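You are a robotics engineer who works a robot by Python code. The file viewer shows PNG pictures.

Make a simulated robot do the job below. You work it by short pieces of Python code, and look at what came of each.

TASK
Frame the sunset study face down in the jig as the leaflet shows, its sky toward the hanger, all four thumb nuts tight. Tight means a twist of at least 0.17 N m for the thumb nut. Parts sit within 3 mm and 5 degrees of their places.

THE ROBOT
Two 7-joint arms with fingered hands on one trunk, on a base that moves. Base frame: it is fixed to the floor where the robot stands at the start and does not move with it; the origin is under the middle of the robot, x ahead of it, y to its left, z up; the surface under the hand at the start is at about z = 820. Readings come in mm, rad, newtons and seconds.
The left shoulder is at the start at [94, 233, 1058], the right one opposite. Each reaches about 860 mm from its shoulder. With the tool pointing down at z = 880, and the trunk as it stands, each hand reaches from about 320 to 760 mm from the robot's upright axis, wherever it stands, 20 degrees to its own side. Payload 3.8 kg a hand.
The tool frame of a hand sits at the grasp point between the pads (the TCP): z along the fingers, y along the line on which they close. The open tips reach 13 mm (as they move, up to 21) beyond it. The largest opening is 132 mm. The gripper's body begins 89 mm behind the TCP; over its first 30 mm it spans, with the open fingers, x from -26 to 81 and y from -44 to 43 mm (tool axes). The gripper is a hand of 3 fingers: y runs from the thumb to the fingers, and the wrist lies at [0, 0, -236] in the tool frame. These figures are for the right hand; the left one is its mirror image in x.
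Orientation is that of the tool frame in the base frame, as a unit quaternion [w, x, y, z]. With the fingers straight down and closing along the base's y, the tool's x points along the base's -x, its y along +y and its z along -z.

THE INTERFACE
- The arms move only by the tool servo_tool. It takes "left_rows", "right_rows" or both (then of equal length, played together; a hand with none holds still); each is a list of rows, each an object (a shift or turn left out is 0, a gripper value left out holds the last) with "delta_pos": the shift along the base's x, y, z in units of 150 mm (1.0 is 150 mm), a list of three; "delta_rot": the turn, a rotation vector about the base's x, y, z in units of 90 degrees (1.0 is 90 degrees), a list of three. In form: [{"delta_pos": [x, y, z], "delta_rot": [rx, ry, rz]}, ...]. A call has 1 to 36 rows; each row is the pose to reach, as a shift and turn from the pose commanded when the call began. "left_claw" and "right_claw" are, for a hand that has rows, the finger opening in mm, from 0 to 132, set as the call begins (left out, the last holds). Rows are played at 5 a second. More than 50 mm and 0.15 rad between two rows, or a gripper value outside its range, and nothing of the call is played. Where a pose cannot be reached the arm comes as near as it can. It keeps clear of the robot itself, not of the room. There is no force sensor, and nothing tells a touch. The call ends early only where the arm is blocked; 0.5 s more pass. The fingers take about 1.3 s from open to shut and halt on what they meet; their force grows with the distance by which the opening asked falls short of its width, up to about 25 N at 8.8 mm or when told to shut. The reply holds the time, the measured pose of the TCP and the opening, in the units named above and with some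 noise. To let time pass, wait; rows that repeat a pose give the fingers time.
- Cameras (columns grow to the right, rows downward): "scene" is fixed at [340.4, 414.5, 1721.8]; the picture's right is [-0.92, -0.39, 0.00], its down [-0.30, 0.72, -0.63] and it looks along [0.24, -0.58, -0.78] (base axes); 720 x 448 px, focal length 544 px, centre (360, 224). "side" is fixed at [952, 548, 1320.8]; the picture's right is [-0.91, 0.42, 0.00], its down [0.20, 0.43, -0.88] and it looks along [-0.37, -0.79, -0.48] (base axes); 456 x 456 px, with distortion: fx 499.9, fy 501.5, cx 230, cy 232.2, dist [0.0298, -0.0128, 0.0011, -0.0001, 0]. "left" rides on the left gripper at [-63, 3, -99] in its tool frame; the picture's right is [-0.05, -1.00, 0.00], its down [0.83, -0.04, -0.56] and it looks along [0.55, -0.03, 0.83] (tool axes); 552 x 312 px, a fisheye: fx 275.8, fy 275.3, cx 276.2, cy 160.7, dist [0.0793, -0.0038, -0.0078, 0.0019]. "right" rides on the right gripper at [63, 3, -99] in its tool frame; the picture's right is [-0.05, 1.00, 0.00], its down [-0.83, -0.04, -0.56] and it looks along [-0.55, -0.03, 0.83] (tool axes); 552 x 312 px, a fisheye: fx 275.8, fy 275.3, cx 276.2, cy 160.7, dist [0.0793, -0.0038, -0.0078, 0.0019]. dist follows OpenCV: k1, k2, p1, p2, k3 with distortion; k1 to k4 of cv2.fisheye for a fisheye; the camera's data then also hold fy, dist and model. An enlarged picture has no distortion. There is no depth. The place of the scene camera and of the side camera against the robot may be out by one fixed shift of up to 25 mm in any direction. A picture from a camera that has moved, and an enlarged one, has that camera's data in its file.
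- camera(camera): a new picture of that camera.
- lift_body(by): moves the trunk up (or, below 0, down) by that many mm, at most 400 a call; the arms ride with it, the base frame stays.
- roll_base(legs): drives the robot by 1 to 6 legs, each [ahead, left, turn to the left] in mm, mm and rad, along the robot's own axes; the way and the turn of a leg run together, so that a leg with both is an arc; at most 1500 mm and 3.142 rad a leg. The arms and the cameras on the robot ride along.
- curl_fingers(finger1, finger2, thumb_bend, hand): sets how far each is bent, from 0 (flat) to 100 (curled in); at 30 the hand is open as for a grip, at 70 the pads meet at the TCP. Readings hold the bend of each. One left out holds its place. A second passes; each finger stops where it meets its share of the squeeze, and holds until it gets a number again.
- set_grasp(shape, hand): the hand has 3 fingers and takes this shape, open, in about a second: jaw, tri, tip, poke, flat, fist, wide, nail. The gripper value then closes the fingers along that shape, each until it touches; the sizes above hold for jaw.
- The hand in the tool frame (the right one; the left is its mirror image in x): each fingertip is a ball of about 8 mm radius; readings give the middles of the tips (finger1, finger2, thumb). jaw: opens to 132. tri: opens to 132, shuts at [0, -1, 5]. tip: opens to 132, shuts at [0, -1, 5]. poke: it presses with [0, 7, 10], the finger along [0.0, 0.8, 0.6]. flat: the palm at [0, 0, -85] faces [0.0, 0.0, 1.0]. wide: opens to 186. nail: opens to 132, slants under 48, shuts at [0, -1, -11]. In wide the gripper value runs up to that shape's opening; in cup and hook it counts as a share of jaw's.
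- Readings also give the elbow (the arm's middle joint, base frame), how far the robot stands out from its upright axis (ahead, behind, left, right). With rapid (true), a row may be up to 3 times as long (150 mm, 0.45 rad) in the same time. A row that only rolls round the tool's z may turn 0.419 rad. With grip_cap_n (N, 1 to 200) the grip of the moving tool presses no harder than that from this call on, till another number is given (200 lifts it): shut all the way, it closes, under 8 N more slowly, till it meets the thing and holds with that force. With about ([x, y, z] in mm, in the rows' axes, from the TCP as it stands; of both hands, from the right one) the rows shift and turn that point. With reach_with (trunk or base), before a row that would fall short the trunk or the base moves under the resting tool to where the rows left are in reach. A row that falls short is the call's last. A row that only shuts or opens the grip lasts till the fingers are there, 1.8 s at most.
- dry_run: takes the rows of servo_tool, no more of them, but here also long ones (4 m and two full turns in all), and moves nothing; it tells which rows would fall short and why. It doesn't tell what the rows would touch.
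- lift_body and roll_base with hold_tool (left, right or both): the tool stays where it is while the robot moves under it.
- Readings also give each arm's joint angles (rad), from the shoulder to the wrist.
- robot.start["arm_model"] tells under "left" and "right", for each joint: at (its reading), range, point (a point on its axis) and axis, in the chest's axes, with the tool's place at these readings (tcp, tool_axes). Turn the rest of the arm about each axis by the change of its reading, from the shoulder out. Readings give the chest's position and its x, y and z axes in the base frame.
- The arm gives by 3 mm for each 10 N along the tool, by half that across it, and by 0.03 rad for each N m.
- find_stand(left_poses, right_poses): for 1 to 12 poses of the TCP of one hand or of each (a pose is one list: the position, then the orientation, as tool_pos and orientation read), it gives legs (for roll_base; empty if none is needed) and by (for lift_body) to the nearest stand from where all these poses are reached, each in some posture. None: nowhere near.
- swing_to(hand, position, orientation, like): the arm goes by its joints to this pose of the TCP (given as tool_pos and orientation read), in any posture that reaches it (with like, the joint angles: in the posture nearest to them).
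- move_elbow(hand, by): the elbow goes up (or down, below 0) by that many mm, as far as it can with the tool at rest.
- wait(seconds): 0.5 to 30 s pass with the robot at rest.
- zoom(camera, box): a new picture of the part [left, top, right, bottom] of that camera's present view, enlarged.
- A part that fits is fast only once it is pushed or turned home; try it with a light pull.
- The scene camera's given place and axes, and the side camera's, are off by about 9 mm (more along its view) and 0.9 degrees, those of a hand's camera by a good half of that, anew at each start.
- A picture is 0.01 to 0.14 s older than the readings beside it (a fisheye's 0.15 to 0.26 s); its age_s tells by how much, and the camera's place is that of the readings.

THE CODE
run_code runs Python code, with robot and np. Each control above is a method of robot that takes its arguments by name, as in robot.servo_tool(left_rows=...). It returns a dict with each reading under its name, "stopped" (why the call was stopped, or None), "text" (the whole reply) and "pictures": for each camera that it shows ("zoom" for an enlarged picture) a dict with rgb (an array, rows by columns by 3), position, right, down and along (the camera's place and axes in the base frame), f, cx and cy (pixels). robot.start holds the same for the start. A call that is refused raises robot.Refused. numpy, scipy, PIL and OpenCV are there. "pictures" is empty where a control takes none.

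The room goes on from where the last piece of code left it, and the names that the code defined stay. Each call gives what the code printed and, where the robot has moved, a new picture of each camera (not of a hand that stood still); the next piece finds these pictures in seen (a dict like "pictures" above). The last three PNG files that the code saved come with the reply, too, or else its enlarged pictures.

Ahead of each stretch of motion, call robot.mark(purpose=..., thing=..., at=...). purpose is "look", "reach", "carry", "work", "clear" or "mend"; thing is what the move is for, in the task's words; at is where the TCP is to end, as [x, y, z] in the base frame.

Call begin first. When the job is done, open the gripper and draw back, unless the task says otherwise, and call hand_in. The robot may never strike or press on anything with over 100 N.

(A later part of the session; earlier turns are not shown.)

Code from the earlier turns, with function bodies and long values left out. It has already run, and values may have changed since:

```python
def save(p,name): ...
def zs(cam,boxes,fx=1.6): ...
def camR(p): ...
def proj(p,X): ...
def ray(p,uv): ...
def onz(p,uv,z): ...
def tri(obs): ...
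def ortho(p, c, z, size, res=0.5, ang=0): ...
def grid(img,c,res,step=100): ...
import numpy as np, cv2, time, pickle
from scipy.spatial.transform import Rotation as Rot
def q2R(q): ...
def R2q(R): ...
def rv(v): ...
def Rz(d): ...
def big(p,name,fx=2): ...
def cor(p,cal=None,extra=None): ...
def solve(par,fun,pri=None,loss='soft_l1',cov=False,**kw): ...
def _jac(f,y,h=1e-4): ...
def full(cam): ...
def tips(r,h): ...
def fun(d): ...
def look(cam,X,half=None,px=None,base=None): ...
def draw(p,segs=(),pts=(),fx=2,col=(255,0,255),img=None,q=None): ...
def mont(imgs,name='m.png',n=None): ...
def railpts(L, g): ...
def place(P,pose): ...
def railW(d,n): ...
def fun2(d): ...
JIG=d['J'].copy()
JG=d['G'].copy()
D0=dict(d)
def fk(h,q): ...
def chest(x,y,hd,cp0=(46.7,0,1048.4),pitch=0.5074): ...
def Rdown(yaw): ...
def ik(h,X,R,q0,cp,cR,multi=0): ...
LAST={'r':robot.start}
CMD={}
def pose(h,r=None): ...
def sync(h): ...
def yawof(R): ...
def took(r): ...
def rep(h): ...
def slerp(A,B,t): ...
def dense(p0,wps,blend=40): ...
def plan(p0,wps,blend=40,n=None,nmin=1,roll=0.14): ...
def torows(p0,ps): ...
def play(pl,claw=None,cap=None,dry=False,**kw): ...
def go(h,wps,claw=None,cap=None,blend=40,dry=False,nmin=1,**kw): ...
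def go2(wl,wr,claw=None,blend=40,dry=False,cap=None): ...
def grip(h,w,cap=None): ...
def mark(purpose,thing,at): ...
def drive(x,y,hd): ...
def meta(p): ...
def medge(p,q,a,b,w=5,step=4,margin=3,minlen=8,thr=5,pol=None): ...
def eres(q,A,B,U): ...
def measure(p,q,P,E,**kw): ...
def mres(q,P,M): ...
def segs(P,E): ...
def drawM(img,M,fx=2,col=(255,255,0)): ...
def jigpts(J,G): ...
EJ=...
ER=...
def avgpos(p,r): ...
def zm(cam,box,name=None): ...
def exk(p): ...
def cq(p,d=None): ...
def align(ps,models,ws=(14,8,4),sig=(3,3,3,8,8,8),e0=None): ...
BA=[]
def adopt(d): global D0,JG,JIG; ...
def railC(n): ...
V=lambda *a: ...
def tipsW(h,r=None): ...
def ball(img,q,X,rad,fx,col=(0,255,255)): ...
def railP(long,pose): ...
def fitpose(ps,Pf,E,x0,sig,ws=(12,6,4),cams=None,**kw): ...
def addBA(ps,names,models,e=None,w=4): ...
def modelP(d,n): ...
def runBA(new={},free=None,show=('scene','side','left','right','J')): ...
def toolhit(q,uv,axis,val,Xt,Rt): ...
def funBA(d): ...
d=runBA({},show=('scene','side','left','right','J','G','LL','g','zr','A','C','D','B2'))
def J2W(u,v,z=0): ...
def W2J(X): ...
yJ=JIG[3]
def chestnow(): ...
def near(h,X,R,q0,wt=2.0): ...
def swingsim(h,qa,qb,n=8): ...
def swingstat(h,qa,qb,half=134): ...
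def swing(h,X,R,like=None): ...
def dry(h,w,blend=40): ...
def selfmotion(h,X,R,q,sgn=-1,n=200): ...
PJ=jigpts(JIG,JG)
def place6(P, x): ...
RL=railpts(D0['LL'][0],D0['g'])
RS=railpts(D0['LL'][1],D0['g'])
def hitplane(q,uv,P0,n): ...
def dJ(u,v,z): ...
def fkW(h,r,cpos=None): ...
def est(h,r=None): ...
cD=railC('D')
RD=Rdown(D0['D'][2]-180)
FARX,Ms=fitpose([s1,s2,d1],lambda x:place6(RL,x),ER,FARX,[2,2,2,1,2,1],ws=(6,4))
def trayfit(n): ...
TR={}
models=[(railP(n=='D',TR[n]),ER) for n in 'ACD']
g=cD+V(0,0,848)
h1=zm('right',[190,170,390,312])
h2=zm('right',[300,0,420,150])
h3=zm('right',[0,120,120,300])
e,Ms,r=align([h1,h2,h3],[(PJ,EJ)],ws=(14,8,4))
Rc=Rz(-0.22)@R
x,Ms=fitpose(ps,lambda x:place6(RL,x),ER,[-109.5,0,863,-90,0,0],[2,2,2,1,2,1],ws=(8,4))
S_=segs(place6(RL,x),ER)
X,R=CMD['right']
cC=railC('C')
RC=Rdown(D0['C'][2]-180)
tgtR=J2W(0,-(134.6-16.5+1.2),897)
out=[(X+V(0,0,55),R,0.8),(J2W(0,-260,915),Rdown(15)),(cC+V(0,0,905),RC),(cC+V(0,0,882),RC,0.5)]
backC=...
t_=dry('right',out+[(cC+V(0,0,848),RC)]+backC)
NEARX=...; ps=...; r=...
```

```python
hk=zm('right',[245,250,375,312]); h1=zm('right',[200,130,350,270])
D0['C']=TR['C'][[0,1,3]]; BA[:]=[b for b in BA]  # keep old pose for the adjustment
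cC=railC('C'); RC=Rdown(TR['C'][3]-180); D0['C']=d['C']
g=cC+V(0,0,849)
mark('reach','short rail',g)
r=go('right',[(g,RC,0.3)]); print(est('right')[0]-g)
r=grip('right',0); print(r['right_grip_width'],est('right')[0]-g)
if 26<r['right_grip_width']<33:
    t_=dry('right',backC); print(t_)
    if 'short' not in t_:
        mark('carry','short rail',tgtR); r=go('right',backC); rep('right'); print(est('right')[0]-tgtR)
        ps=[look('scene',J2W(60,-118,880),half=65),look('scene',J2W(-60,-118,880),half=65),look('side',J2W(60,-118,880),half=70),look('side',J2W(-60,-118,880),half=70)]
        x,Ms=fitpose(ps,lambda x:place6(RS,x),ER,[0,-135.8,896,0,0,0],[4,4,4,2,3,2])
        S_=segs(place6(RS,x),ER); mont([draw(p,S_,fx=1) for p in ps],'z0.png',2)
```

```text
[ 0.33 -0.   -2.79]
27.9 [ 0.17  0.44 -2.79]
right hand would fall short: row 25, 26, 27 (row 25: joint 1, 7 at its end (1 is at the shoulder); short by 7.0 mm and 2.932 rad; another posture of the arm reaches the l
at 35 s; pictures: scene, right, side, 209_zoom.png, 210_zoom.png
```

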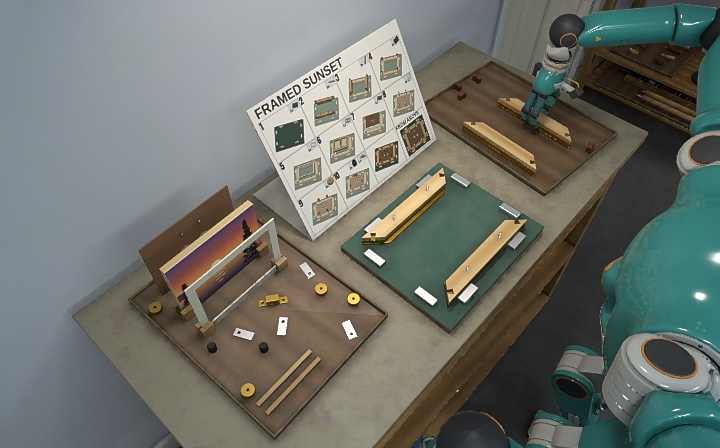

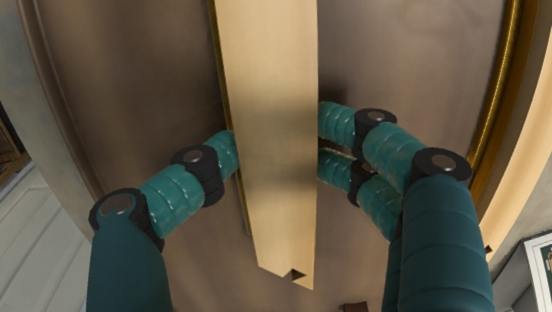

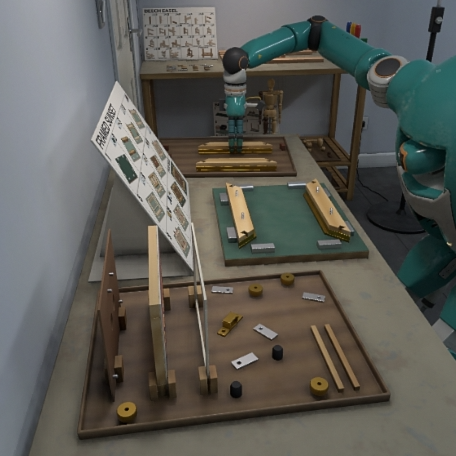

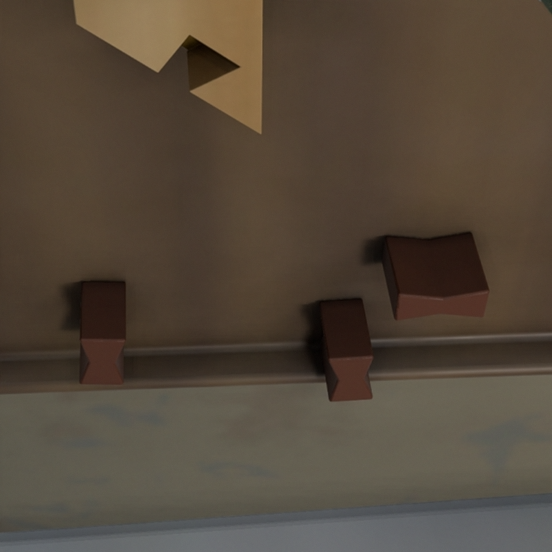

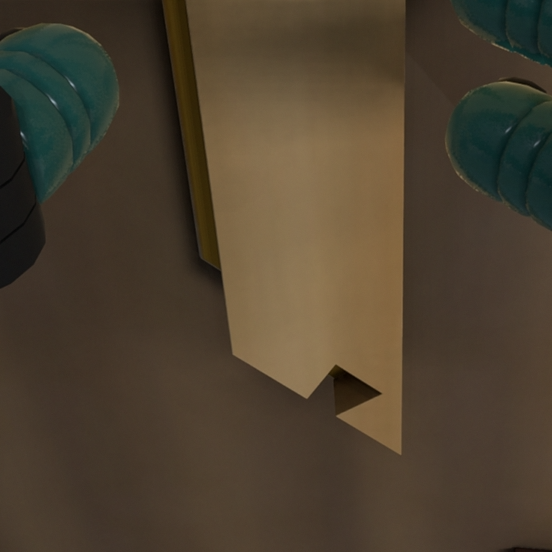

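```python
def torows(p0,ps):
    out=[];prev=np.zeros(3)
    for X,R in ps:
        v=Rot.from_matrix(R@p0[1].T).as_rotvec(); n=np.linalg.norm(v)
        if n>1e-6: v=min((v*(1+k*2*np.pi/n) for k in (-1,0,1)),key=lambda c:np.linalg.norm(c-prev))
        prev=v; out.append({'delta_pos':((X-p0[0])/150).tolist(),'delta_rot':(v/(np.pi/2)).tolist()})
    return out
tgtR=J2W(0,-(134.6-16.5+1.2),896)
backC=[(cC+V(0,0,920),RC,0.7),(J2W(40,-330,925),Rdown(35)),(J2W(20,-220,925),Rdown(100)),(tgtR+V(0,0,26),Rdown(yJ+180)),(tgtR,Rdown(yJ+180),0.4)]
t_=dry('right',backC); print(t_)
if 'short' not in t_:
    mark('carry','short rail',tgtR); r=go('right',backC); rep('right'); print(est('right')[0]-tgtR)
    ps=[look('scene',J2W(60,-118,880),half=65),look('scene',J2W(-60,-118,880),half=65),look('side',J2W(60,-118,880),half=70),look('side',J2W(-60,-118,880),half=70)]
    x,Ms=fitpose(ps,lambda x:place6(RS,x),ER,[0,-135.8,896,0,0,0],[4,4,4,2,3,2])
    S_=segs(place6(RS,x),ER); mont([draw(p,S_,fx=1) for p in (ps[0],ps[2],ps[1],ps[3])],'z0.png',2)
```

```text
every row is in reach
right t 41.3 pos [ 408.1 -383.9  895.8] err [ 1.06 -0.08 -0.2 ] rot err mrad [-4.  3. -3.] yaw 160.2 w 27.9 
   tips [[12.0, 21.9, 5.3], [-11.7, 21.7, 4.0], [-0.1, -22.4, 3.4]] q [1.927, 1.07, -1.049, 1.981, -1.428, 1.744, -0.003] chest [18.0, -207.2, 1047.4]
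[ 1.1  -1.85  0.98]
fit [  -5.37 -130.84  901.05   -0.3    -5.02    0.7 ] sd [0.18 0.35 0.2  0.18 0.6  0.14] n [3, 4, 2, 1] med 0.46
at 41 s; pictures: scene, right, side, z0.png
```

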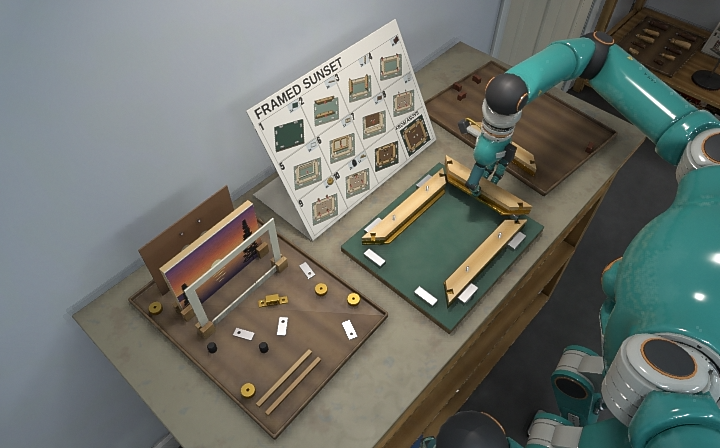

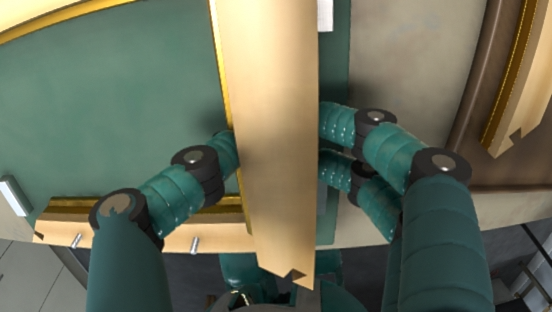

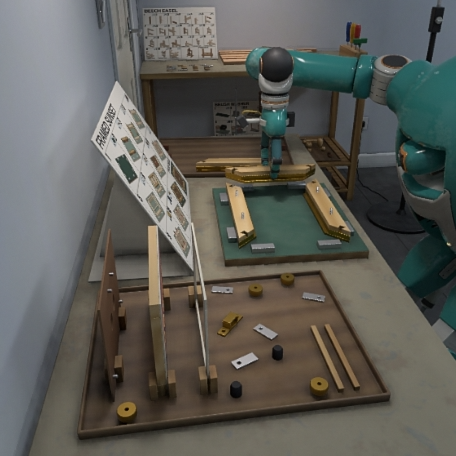

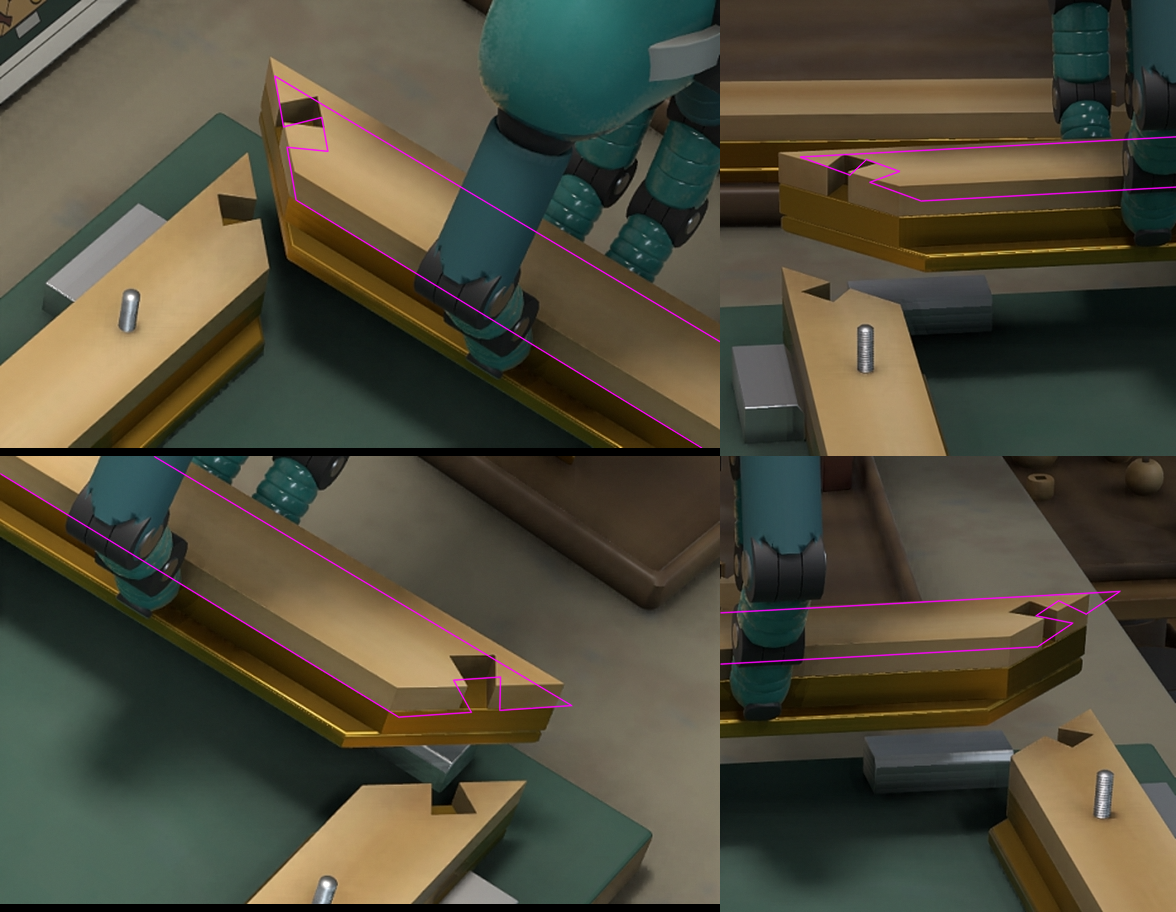

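```python
x,Ms=fitpose(ps,lambda x:place6(RS,x),ER,[1,-137,900.5,0,0,0],[3,3,3,1,2,1])
S_=segs(place6(RS,x),ER); mont([draw(p,S_,fx=.8) for p in (ps[0],ps[2],ps[1],ps[3])],'z0.png',2)
h1=zm('right',[0,150,260,300]); h2=zm('right',[290,0,380,100]); h3=zm('right',[280,160,380,260]); h4=zm('right',[0,0,150,100]); h5=zm('right',[460,0,552,180])
PN=place6(RL,NEARX); PF=place6(RL,FARX); PA=railP(False,TR['A'])
models=[(PJ,EJ),(PN,ER),(PF,ER),(PA,ER)]
e,Ms,r=align([h1,h2,h3,h4,h5],models,ws=(14,8,4)); print(e,len(r),np.median(np.abs(r)))
addBA([h1,h2,h3,h4,h5],['J','NEAR','FAR','A'],models,e)
psN=[look('scene',J2W(-90,80,860),half=70),look('scene',J2W(90,80,860),half=70),look('side',J2W(-90,40,860),half=85),look('side',J2W(90,40,860),half=85)]+ps
addBA(psN,['NEAR','FAR'],models[1:3])
_modelP=modelP
def modelP(d,n):
    if n in ('NEAR','FAR'):
        J=d['J']; x=d[n]; R=Rz(J[3]+x[3]); o=Rz(J[3])@V(x[0],x[1],0)+V(J[0],J[1],J[2]+x[2]); P=railpts(d['LL'][0],d['g']); return dict(zip(P,np.array(list(P.values()))@R.T+o))
    return _modelP(d,n)
t0=time.time()
d=runBA({'NEAR':NEARX[:4]-[0,0,JIG[2],0],'FAR':FARX[:4]-[0,0,JIG[2],0]},show=('scene','side','left','right','J','zr','A')); print(time.time()-t0)
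```

```text
fit [   0.99 -138.41  898.78    0.39    1.21   -0.12] sd [0.05 0.08 0.07 0.05 0.14 0.04] n [7, 7, 7, 7] med 0.11
[ 0.94 -0.02 -0.52 -1.44  2.67 -2.07] 58 0.19317827910518082
scene [ -8.87  -3.29 -17.91  -6.5   -0.17  -7.17] [0.84 0.59 0.71 0.31 0.66 0.76]
side [ -8.47  -3.23 -25.52  -5.32   3.47   9.06] [1.14 0.59 0.66 0.2  0.85 0.49]
left [-0.25 -3.64 -8.13 -0.49  2.43 -0.08] [0.55 0.6  0.69 0.72 0.84 0.94]
right [ 0.78  1.34 -0.18  0.08 -3.88  8.55] [0.26 0.42 0.56 0.47 0.66 0.85]
J [ 447.72 -271.22  835.99  -19.65] [0.28 0.29 0.61 0.05]
A [ 410.34 -570.56  155.11] [0.3  0.28 0.06]
zr [849.66] [0.61]
R0 [ 0.13 -0.51  0.22  0.31 -1.33  0.31] [0.31 0.31 0.28 0.56 0.46 0.42]
R1 [-1.07 -0.29  0.76  0.82 -0.3   0.92] [0.31 0.29 0.27 0.51 0.44 0.38]
L0 [-1.2  -0.03  0.46 -0.46  0.49 -0.2 ] [0.4  0.39 0.4  0.66 0.62 0.6 ]
L1 [ 0.42 -0.34 -0.17  0.39 -1.21  0.47] [0.41 0.41 0.4  0.66 0.63 0.59]
R2 [-0.21 -0.41  0.22 -0.48 -0.42  0.67] [0.32 0.3  0.27 0.63 0.65 0.54]
L2 [ 0.77  0.22 -0.61  0.07  0.77 -0.27] [0.47 0.43 0.46 0.64 0.67 0.67]
NEAR [-109.6     0.27   26.7   -90.  ] [0.06 0.08 0.07 0.02]
FAR [109.5    0.11  26.77  89.98] [0.06 0.11 0.09 0.02]
R8 [-0.3  -0.22  0.61  1.29  1.49  1.8 ] [0.33 0.31 0.3  0.65 0.66 0.48]
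R12 [-0.32  0.33 -0.03 -1.17 -0.83 -2.52] [0.34 0.33 0.29 0.66 0.54 0.48]
R15 [ 1.52  2.   -1.27 -0.96  0.76 -0.37] [0.33 0.33 0.36 0.72 0.71 0.61]
R21 [ 0.15 -0.7  -0.39  0.17  0.52 -0.64] [0.45 0.37 0.31 0.57 0.48 0.41]
1486 0.11602029064853703 0.03633916554508748
27.084689140319824
at 41 s; pictures: z0.png
```

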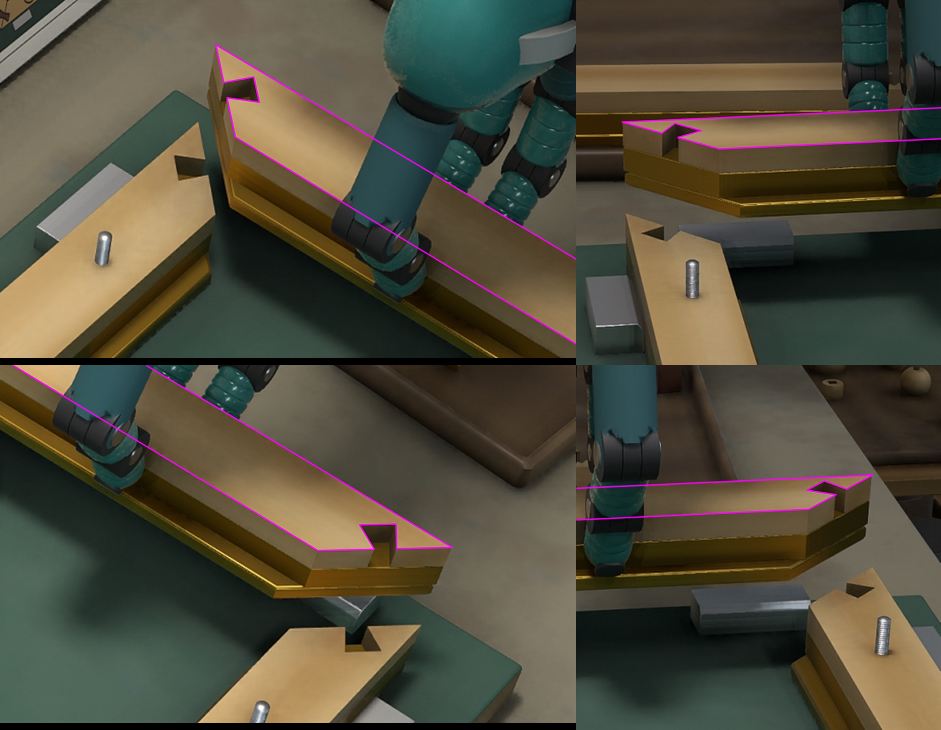

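```python
adopt(d); yJ=JIG[3]
def partR(x): return Rz(JIG[3]+x[3])@rv([np.radians(x[4]),np.radians(x[5]),0])
def toolfor(h,x,xt,rot=1.0):
    "commanded tool pose that takes the held part from measured pose x to xt"
    X,R=CMD[h]; dR=partR(xt)@partR(x).T; dR=slerp(np.eye(3),dR,rot); return J2W(*xt[:3])+dR@(X-J2W(*x[:3])),dR@R
def fitshort(sv,x0,sig=(2,2,3,1,2,1),ws=(12,6,4)):
    ps=[look('scene',J2W(60,sv*118,x0[2]-10),half=65),look('scene',J2W(-60,sv*118,x0[2]-10),half=65),look('side',J2W(60,sv*118,x0[2]-10),half=70),look('side',J2W(-60,sv*118,x0[2]-10),half=70)]
    x,Ms=fitpose(ps,lambda x:place6(RS,x),ER,x0,sig,ws=ws)
    S_=segs(place6(RS,x),ER); mont([draw(p,S_,fx=.8) for p in (ps[0],ps[2],ps[1],ps[3])],'z0.png',2); return x
x=fitshort(-1,x,ws=(6,4))
a=toolfor('right',x,[0,-135.7,892,0,0.3,0]); b=toolfor('right',x,[0,-135.5,877,0,0.3,0])
mark('carry','short rail',b[0]-V(0,0,14))
r=go('right',[a+(0.15,),b+(0.12,)],blend=3); print(est('right')[0]-CMD['right'][0])
x=fitshort(-1,[0,-135.5,877,0,0.3,0])
```

```text
fit [   0.98 -138.55  898.66    0.54    1.2    -0.23] sd [0.05 0.08 0.07 0.05 0.14 0.04] n [7, 7, 7, 7] med 0.09
[ 0.89 -0.86 -1.28]
fit [  -0.18 -134.11  875.4    -0.02    0.39   -0.12] sd [0.05 0.08 0.07 0.05 0.15 0.04] n [7, 7, 7, 7] med 0.13
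at 43 s; pictures: scene, right, side, z0.png
```

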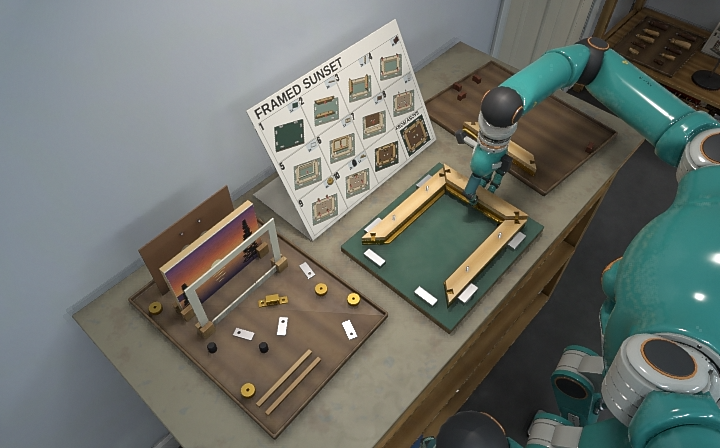

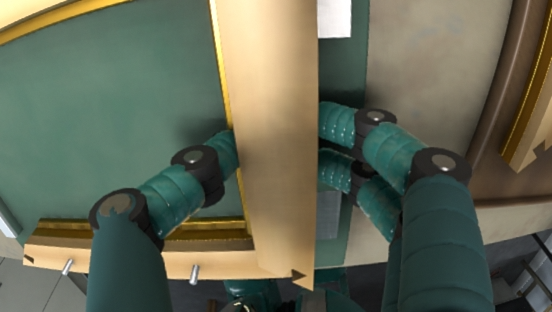

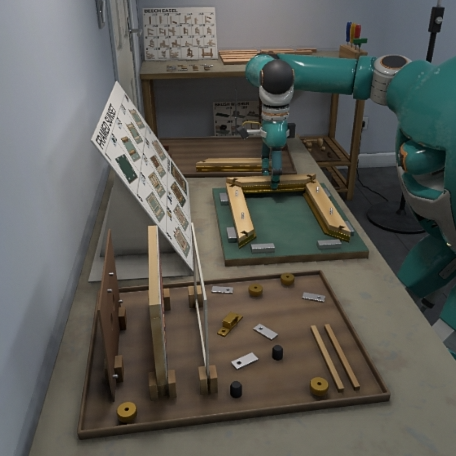

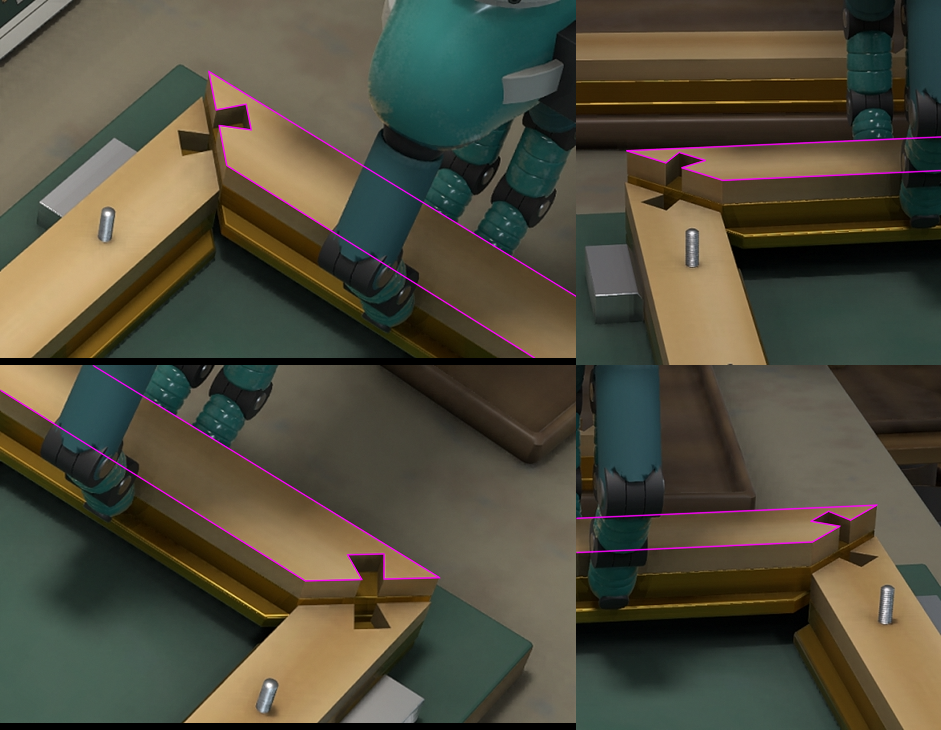

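```python
b=toolfor('right',x,[0,-134.45,862.0,0,0.2,0])
r=go('right',[b+(0.1,)]); print(est('right')[0]-CMD['right'][0])
x=fitshort(-1,[0,-134.4,863,0,0.1,0],ws=(6,4))
```

```text
[ 0.13 -0.59 -0.18]
fit [  -0.82 -134.86  862.63   -0.01    0.13   -0.01] sd [0.05 0.08 0.07 0.05 0.15 0.04] n [7, 7, 7, 7] med 0.12
at 43 s; pictures: scene, right, side, z0.png
```

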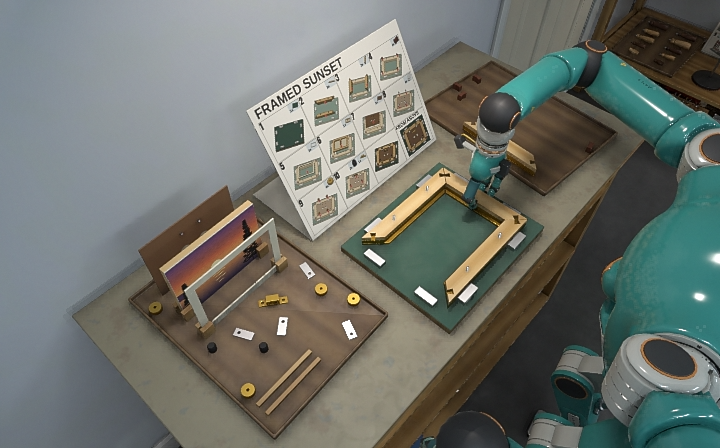

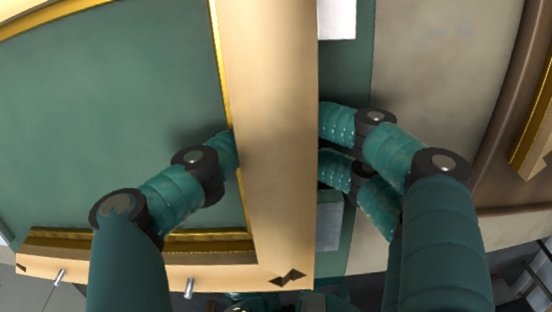

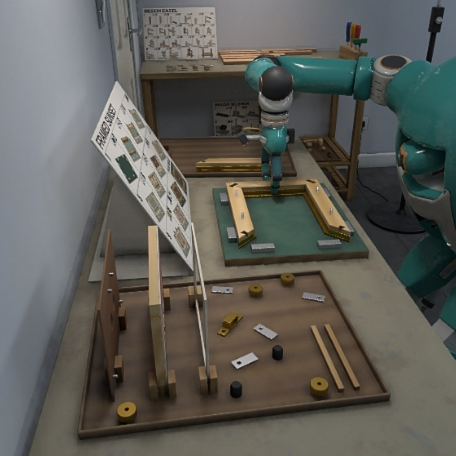

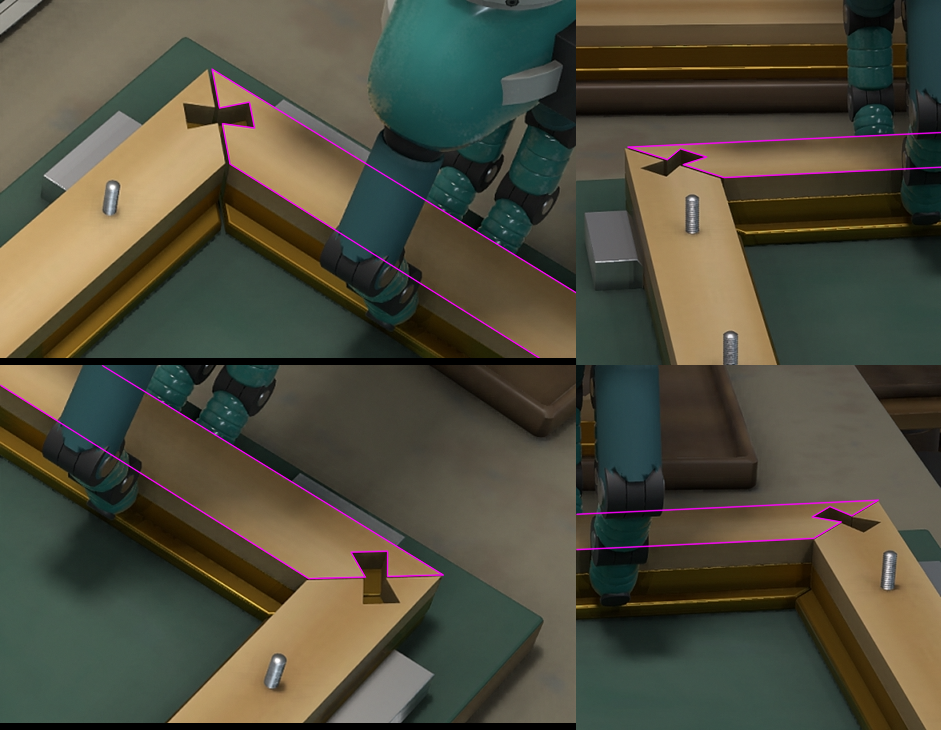

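```python
X,R=CMD['right']
r=go('right',[(X+dJ(0.95,0.4,0.3),R,0.1)]); print(est('right')[0]-CMD['right'][0])
x=fitshort(-1,[0,-134.5,862.7,0,0.1,0],ws=(6,4))
```

```text
[ 0.91 -1.05 -0.41]
fit [   0.91 -134.62  862.63   -0.13    0.04   -0.  ] sd [0.05 0.09 0.07 0.06 0.15 0.04] n [7, 7, 7, 7] med 0.11
at 44 s; pictures: scene, side, z0.png
```

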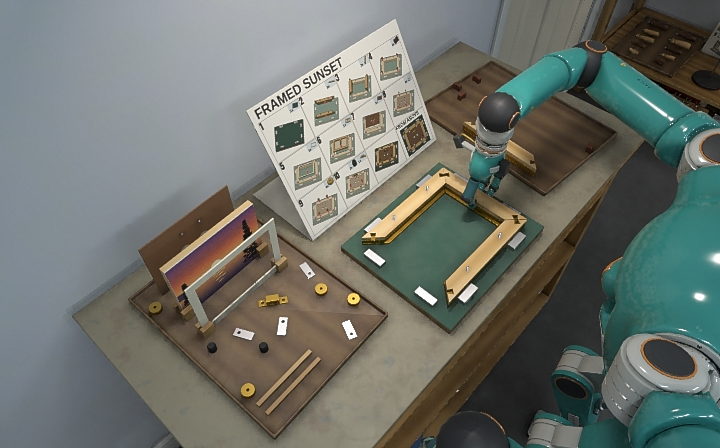

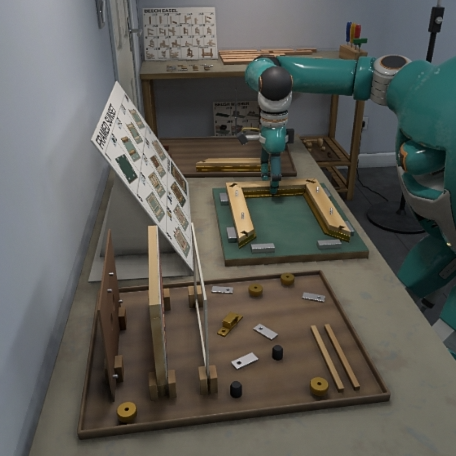

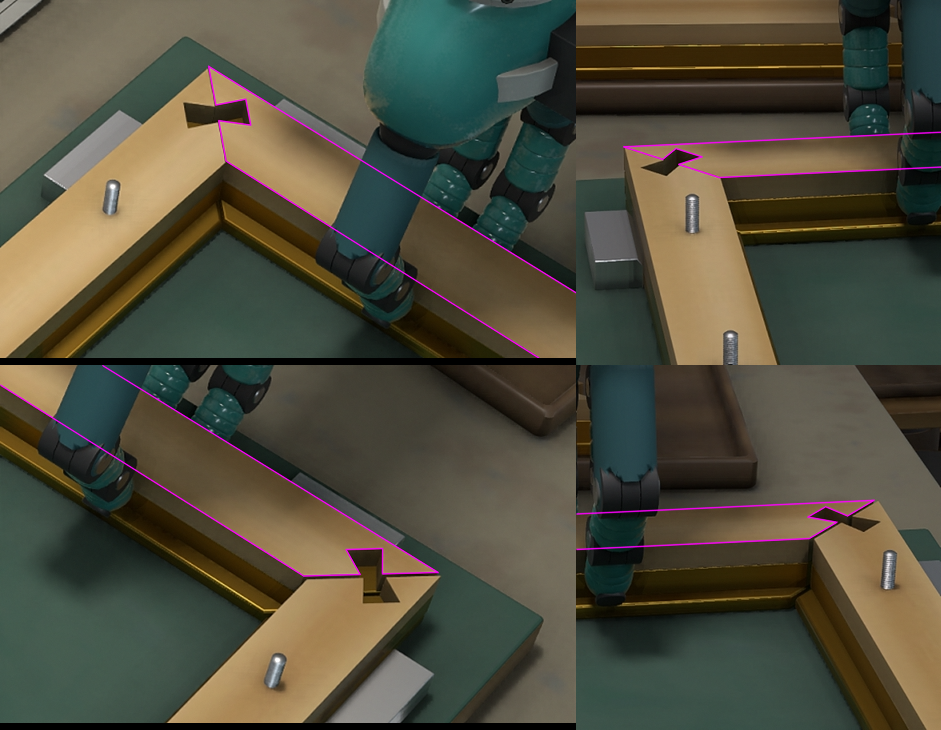

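```python
X,R=CMD['right']
r=go('right',[(X+dJ(-0.8,0.1,0.0),Rz(0.1)@R,0.1)]); print(est('right')[0]-CMD['right'][0])
x=fitshort(-1,[0,-134.5,862.7,0,0.1,0],ws=(6,4))
```

```text
[ 1.17 -0.83 -0.23]
fit [   0.42 -134.05  863.17   -0.16    0.02    0.28] sd [0.05 0.09 0.07 0.06 0.15 0.04] n [7, 7, 7, 7] med 0.1
at 44 s; pictures: scene, side, z0.png
```

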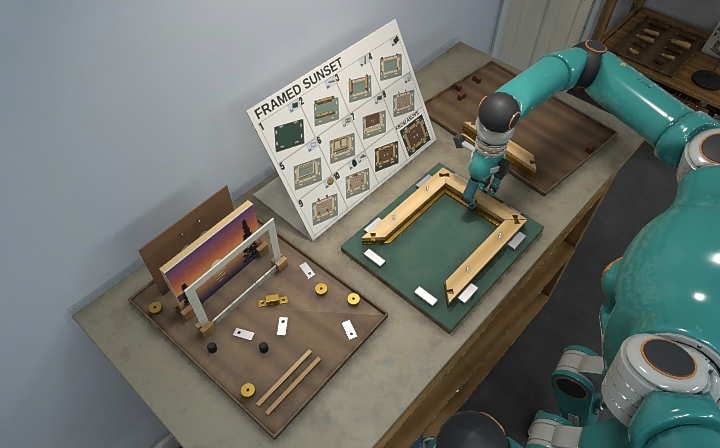

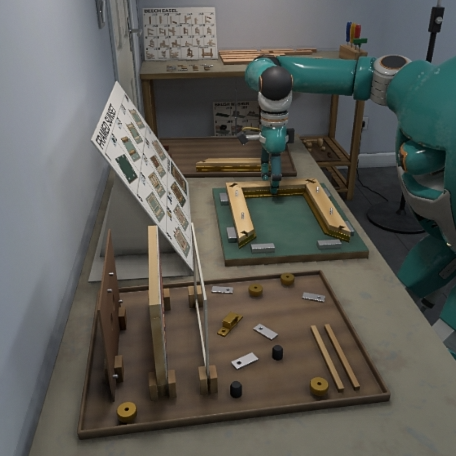

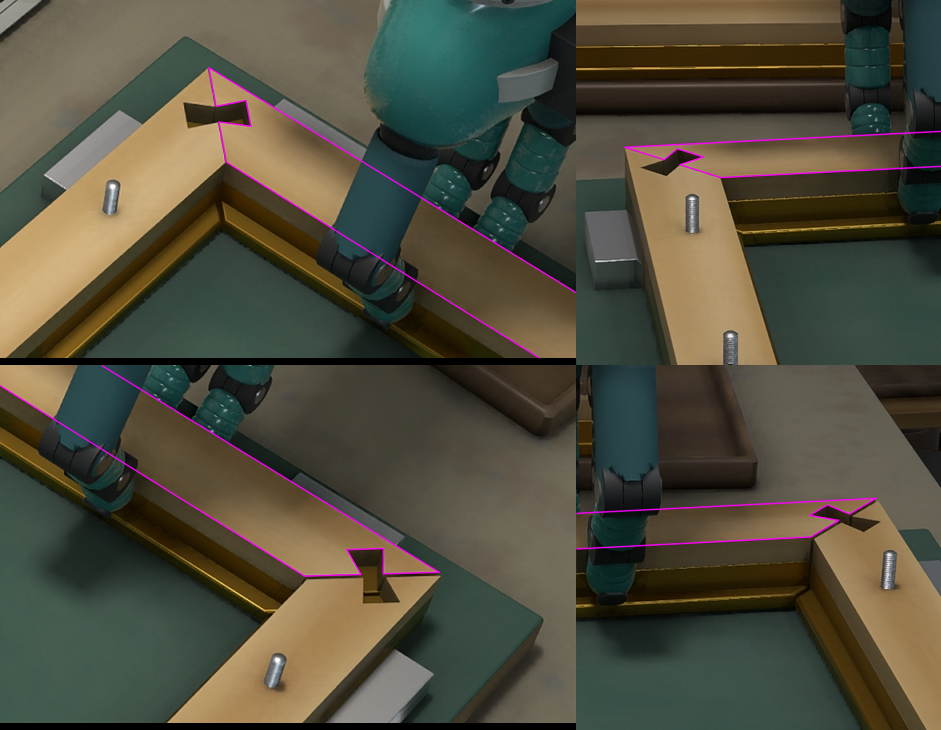

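```python
b=toolfor('right',x,[0.1,-134.4,862.5,0,0.0,0])
r=go('right',[b+(0.1,)]); print(est('right')[0]-CMD['right'][0])
x=fitshort(-1,[0,-134.5,862.7,0,0.1,0],ws=(6,4))
X,R=CMD['right']; cA=railC('A'); RA=Rdown(D0['A'][2])
tgtL=J2W(0,(134.6-16.5+1.2),896)
out=[(X+V(0,0,45),R,0.8),(cA+V(0,0,905),RA),(cA+V(0,0,882),RA,0.5)]
backA=[(cA+V(0,0,925),RA,0.7),(tgtL+V(0,0,30),Rdown(yJ+180)),(tgtL,Rdown(yJ+180),0.4)]
t_=dry('right',out+[(cA+V(0,0,848),RA)]+backA); print(t_)
if 'short' not in t_ and abs(x[0])<0.6:
    mark('clear','short rail',X); grip('right',43)
    mark('reach','short rail',out[-1][0]); r=go('right',out,claw=42); print(est('right')[0]-CMD['right'][0])
    RIGHTX=fitshort(-1,[0,-134.5,862.7,0,0.1,0],ws=(6,4)); TR['A'],ps=trayfit('A')
    save(draw(ps[1],segs(railP(False,TR['A']),ER),fx=1),'z1.png')
```

```text
[-0.24 -1.29  0.19]
fit [  -1.   -134.94  862.91    0.02    0.44   -0.07] sd [0.05 0.08 0.07 0.05 0.15 0.04] n [7, 7, 7, 7] med 0.12
every row is in reach
at 45 s; pictures: scene, side, z0.png
```

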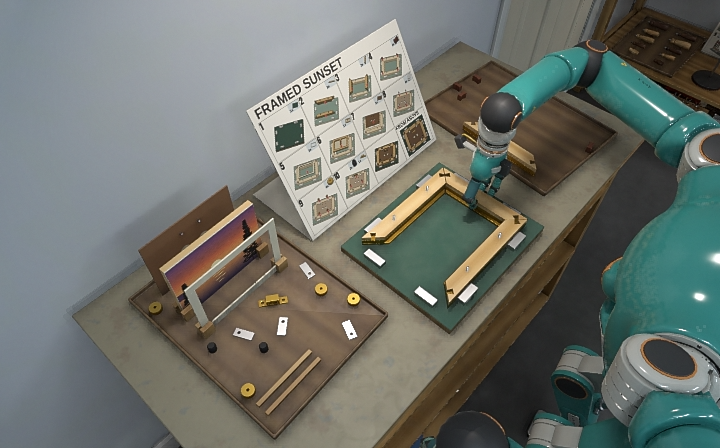

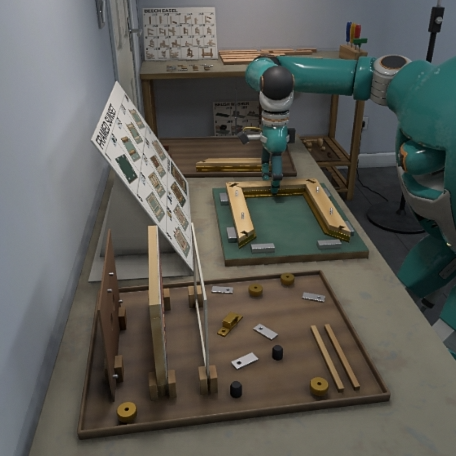

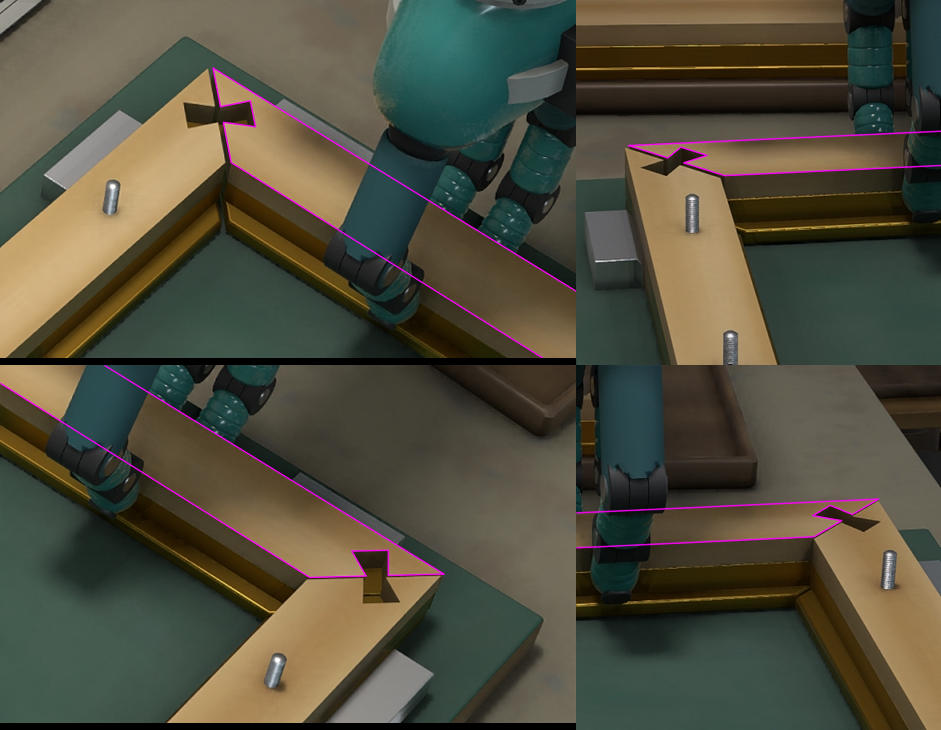

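```python
X,R=CMD['right']
r=go('right',[(X+dJ(0.45,0.15,0.3),R,0.1)],nmin=2); print(est('right')[0]-CMD['right'][0])
x=fitshort(-1,[0,-134.5,862.7,0,0.1,0],ws=(6,4))
X,R=CMD['right']; out[0]=(X+V(0,0,45),R,0.8)
if abs(x[0])<0.6:
    mark('clear','short rail',X); grip('right',43)
    mark('reach','short rail',out[-1][0]); r=go('right',out,claw=42); print(est('right')[0]-CMD['right'][0])
    RIGHTX=fitshort(-1,[0,-134.5,862.7,0,0.1,0],ws=(6,4)); TR['A'],ps=trayfit('A')
    save(draw(ps[1],segs(railP(False,TR['A']),ER),fx=1),'z1.png')
```

```text
[ 1.13 -0.63 -0.17]
fit [  -0.03 -134.41  862.63    0.25    0.31    0.  ] sd [0.05 0.09 0.07 0.06 0.15 0.04] n [7, 7, 7, 7] med 0.11
[ 2.23 -0.78 -6.63]
fit [   0.02 -133.89  862.62    0.18    0.06    0.02] sd [0.06 0.09 0.08 0.07 0.15 0.05] n [7, 7, 7, 7] med 0.18
fit [ 410.35 -570.49  849.6   155.11] sd [0.06 0.13 0.08 0.04] n [2, 12, 7, 7] med 0.06
A moved [ 0.01  0.07 -0.06 -0.  ]
at 49 s; pictures: scene, right, side, z0.png, z1.png
```

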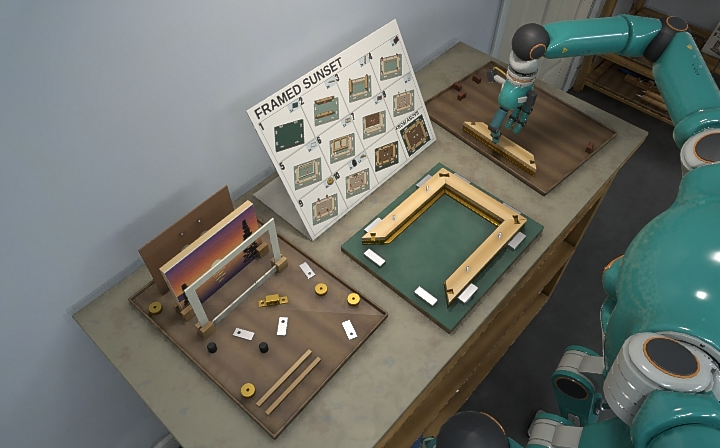

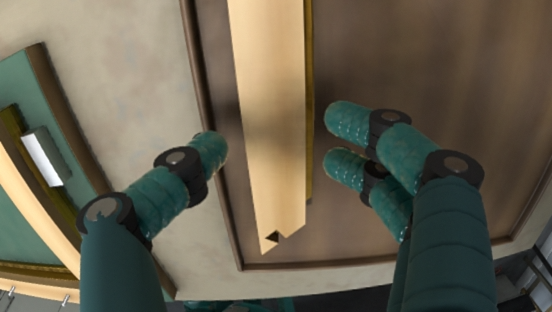

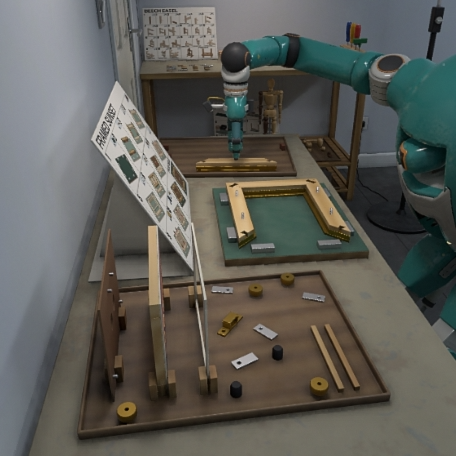

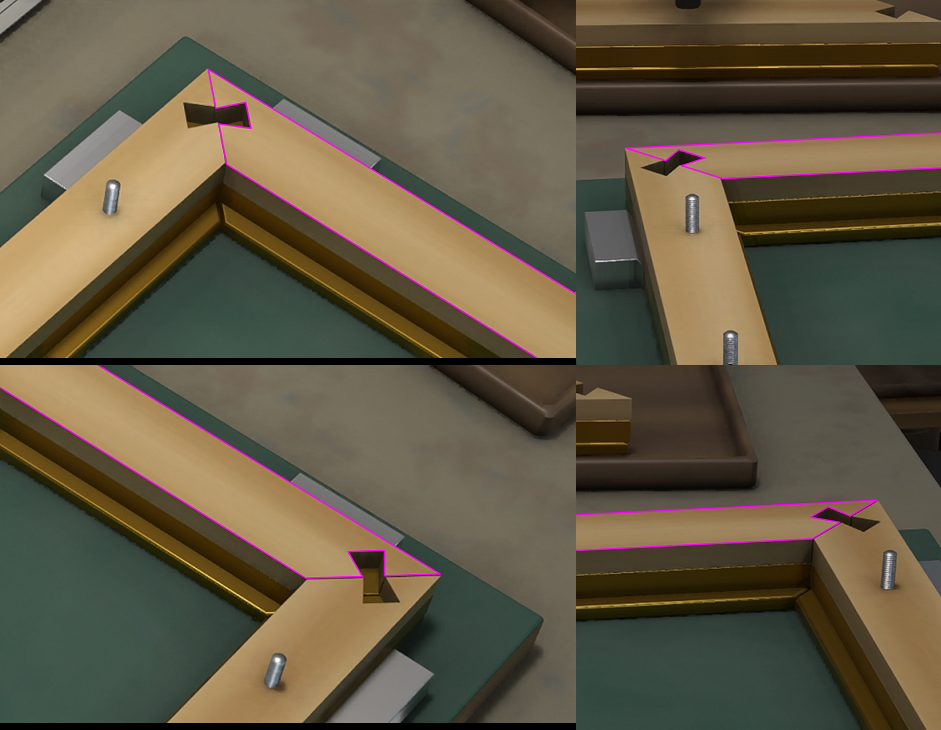

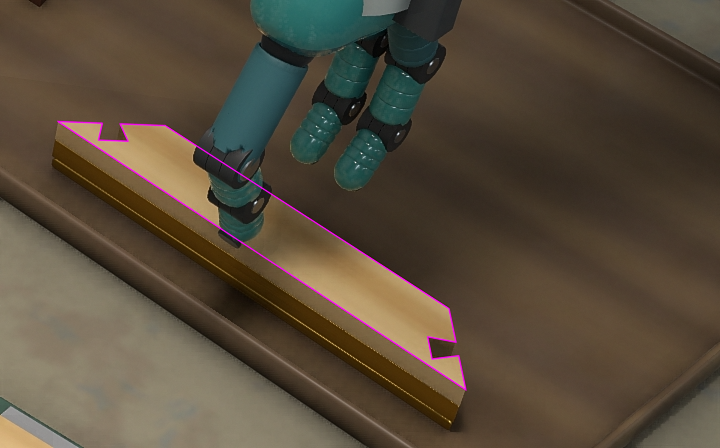

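```python
print(np.array(LAST['r']['right_tool_pos'])-CMD['right'][0],LAST['r']['chest position'])
def plan(p0,wps,blend=40,n=None,nmin=1,roll=0.14,dec=0.16):
    D=dense(p0,wps,blend)
    c=np.array([max(np.linalg.norm(b[0]-a[0])/46,np.linalg.norm(Rot.from_matrix(b[1]@a[1].T).as_rotvec())/roll) for a,b in zip(D[:-1],D[1:])])+1e-9
    v=np.array([b[2] for b in D[1:]],float); acc=0.45
    S=np.cumsum(c); v=np.minimum(v,np.sqrt(2*acc*(S-c/2))+0.05); s=np.maximum(S[-1]-S+c/2,0); v=np.minimum(v,np.minimum(np.sqrt(2*dec*s),0.02+0.7*s)+0.01)
    T=np.r_[0,np.cumsum(c/v)]; N=n or max(nmin,int(np.ceil(T[-1])))
    out=[]
    for t in np.linspace(0,T[-1],N+1)[1:]:
        i=min(np.searchsorted(T,t,side='right')-1,len(D)-2); f=min(1,(t-T[i])/(T[i+1]-T[i]))
        out.append((D[i][0]*(1-f)+D[i+1][0]*f,slerp(D[i][1],D[i+1][1],f)))
    return out
h1=zm('right',[200,130,350,290]); h2=zm('right',[0,60,130,312]); 
PR=place6(RS,RIGHTX); models=[(PJ,EJ),(railP(False,TR['A']),ER)]; PJ=jigpts(JIG,JG); models[0]=(PJ,EJ)
e,Ms,r=align([h1,h2],models,ws=(14,8,4)); print(e,len(r),np.median(np.abs(r))); addBA([h1,h2],['J','A'],models,e)
g=cA+V(0,0,849.5)
mark('reach','short rail',g)
r=go('right',[(g,RA,0.3)]); print(est('right')[0]-g)
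r=grip('right',0); print(r['right_grip_width'],est('right')[0]-g)
if 26<r['right_grip_width']<33:
    zg=est('right')[0][2]
    t_=dry('right',backA); print(t_)
    if 'short' not in t_:
        mark('carry','short rail',tgtL); r=go('right',backA); rep('right'); print(est('right')[0]-tgtL)
        x=fitshort(1,[0,135.8,est('right')[0][2]+849.6-zg,180,0,0],sig=(3,3,3,1,2,1),ws=(14,8,4))
```

```text
[ 1.3   0.02 -1.9 ] [18.8, -206.9, 1052.3]
[-0.43 -0.18 -1.11  5.95  7.5  -0.27] 32 0.30694526998143745
[-0.11 -0.77 -2.23]
28.1 [ 0.16 -0.13 -2.6 ]
every row is in reach
right t 55.6 pos [ 488.4 -158.3  895.3] err [ 0.55  0.57 -0.7 ] rot err mrad [ 3. -5.  4.] yaw 160.5 w 28.1 
   tips [[12.7, 21.2, 5.2], [-12.1, 21.1, 5.3], [-0.3, -23.2, 4.6]] q [2.19, 0.36, -1.225, 1.223, -1.506, 1.686, -0.028] chest [18.5, -207.2, 1048.1]
[-0.52  0.34 -1.6 ]
fit [ -0.86 136.74 896.5  180.37  -1.14   0.24] sd [0.05 0.07 0.07 0.05 0.16 0.04] n [7, 7, 7, 7] med 0.14
at 56 s; pictures: scene, right, side, z0.png
```

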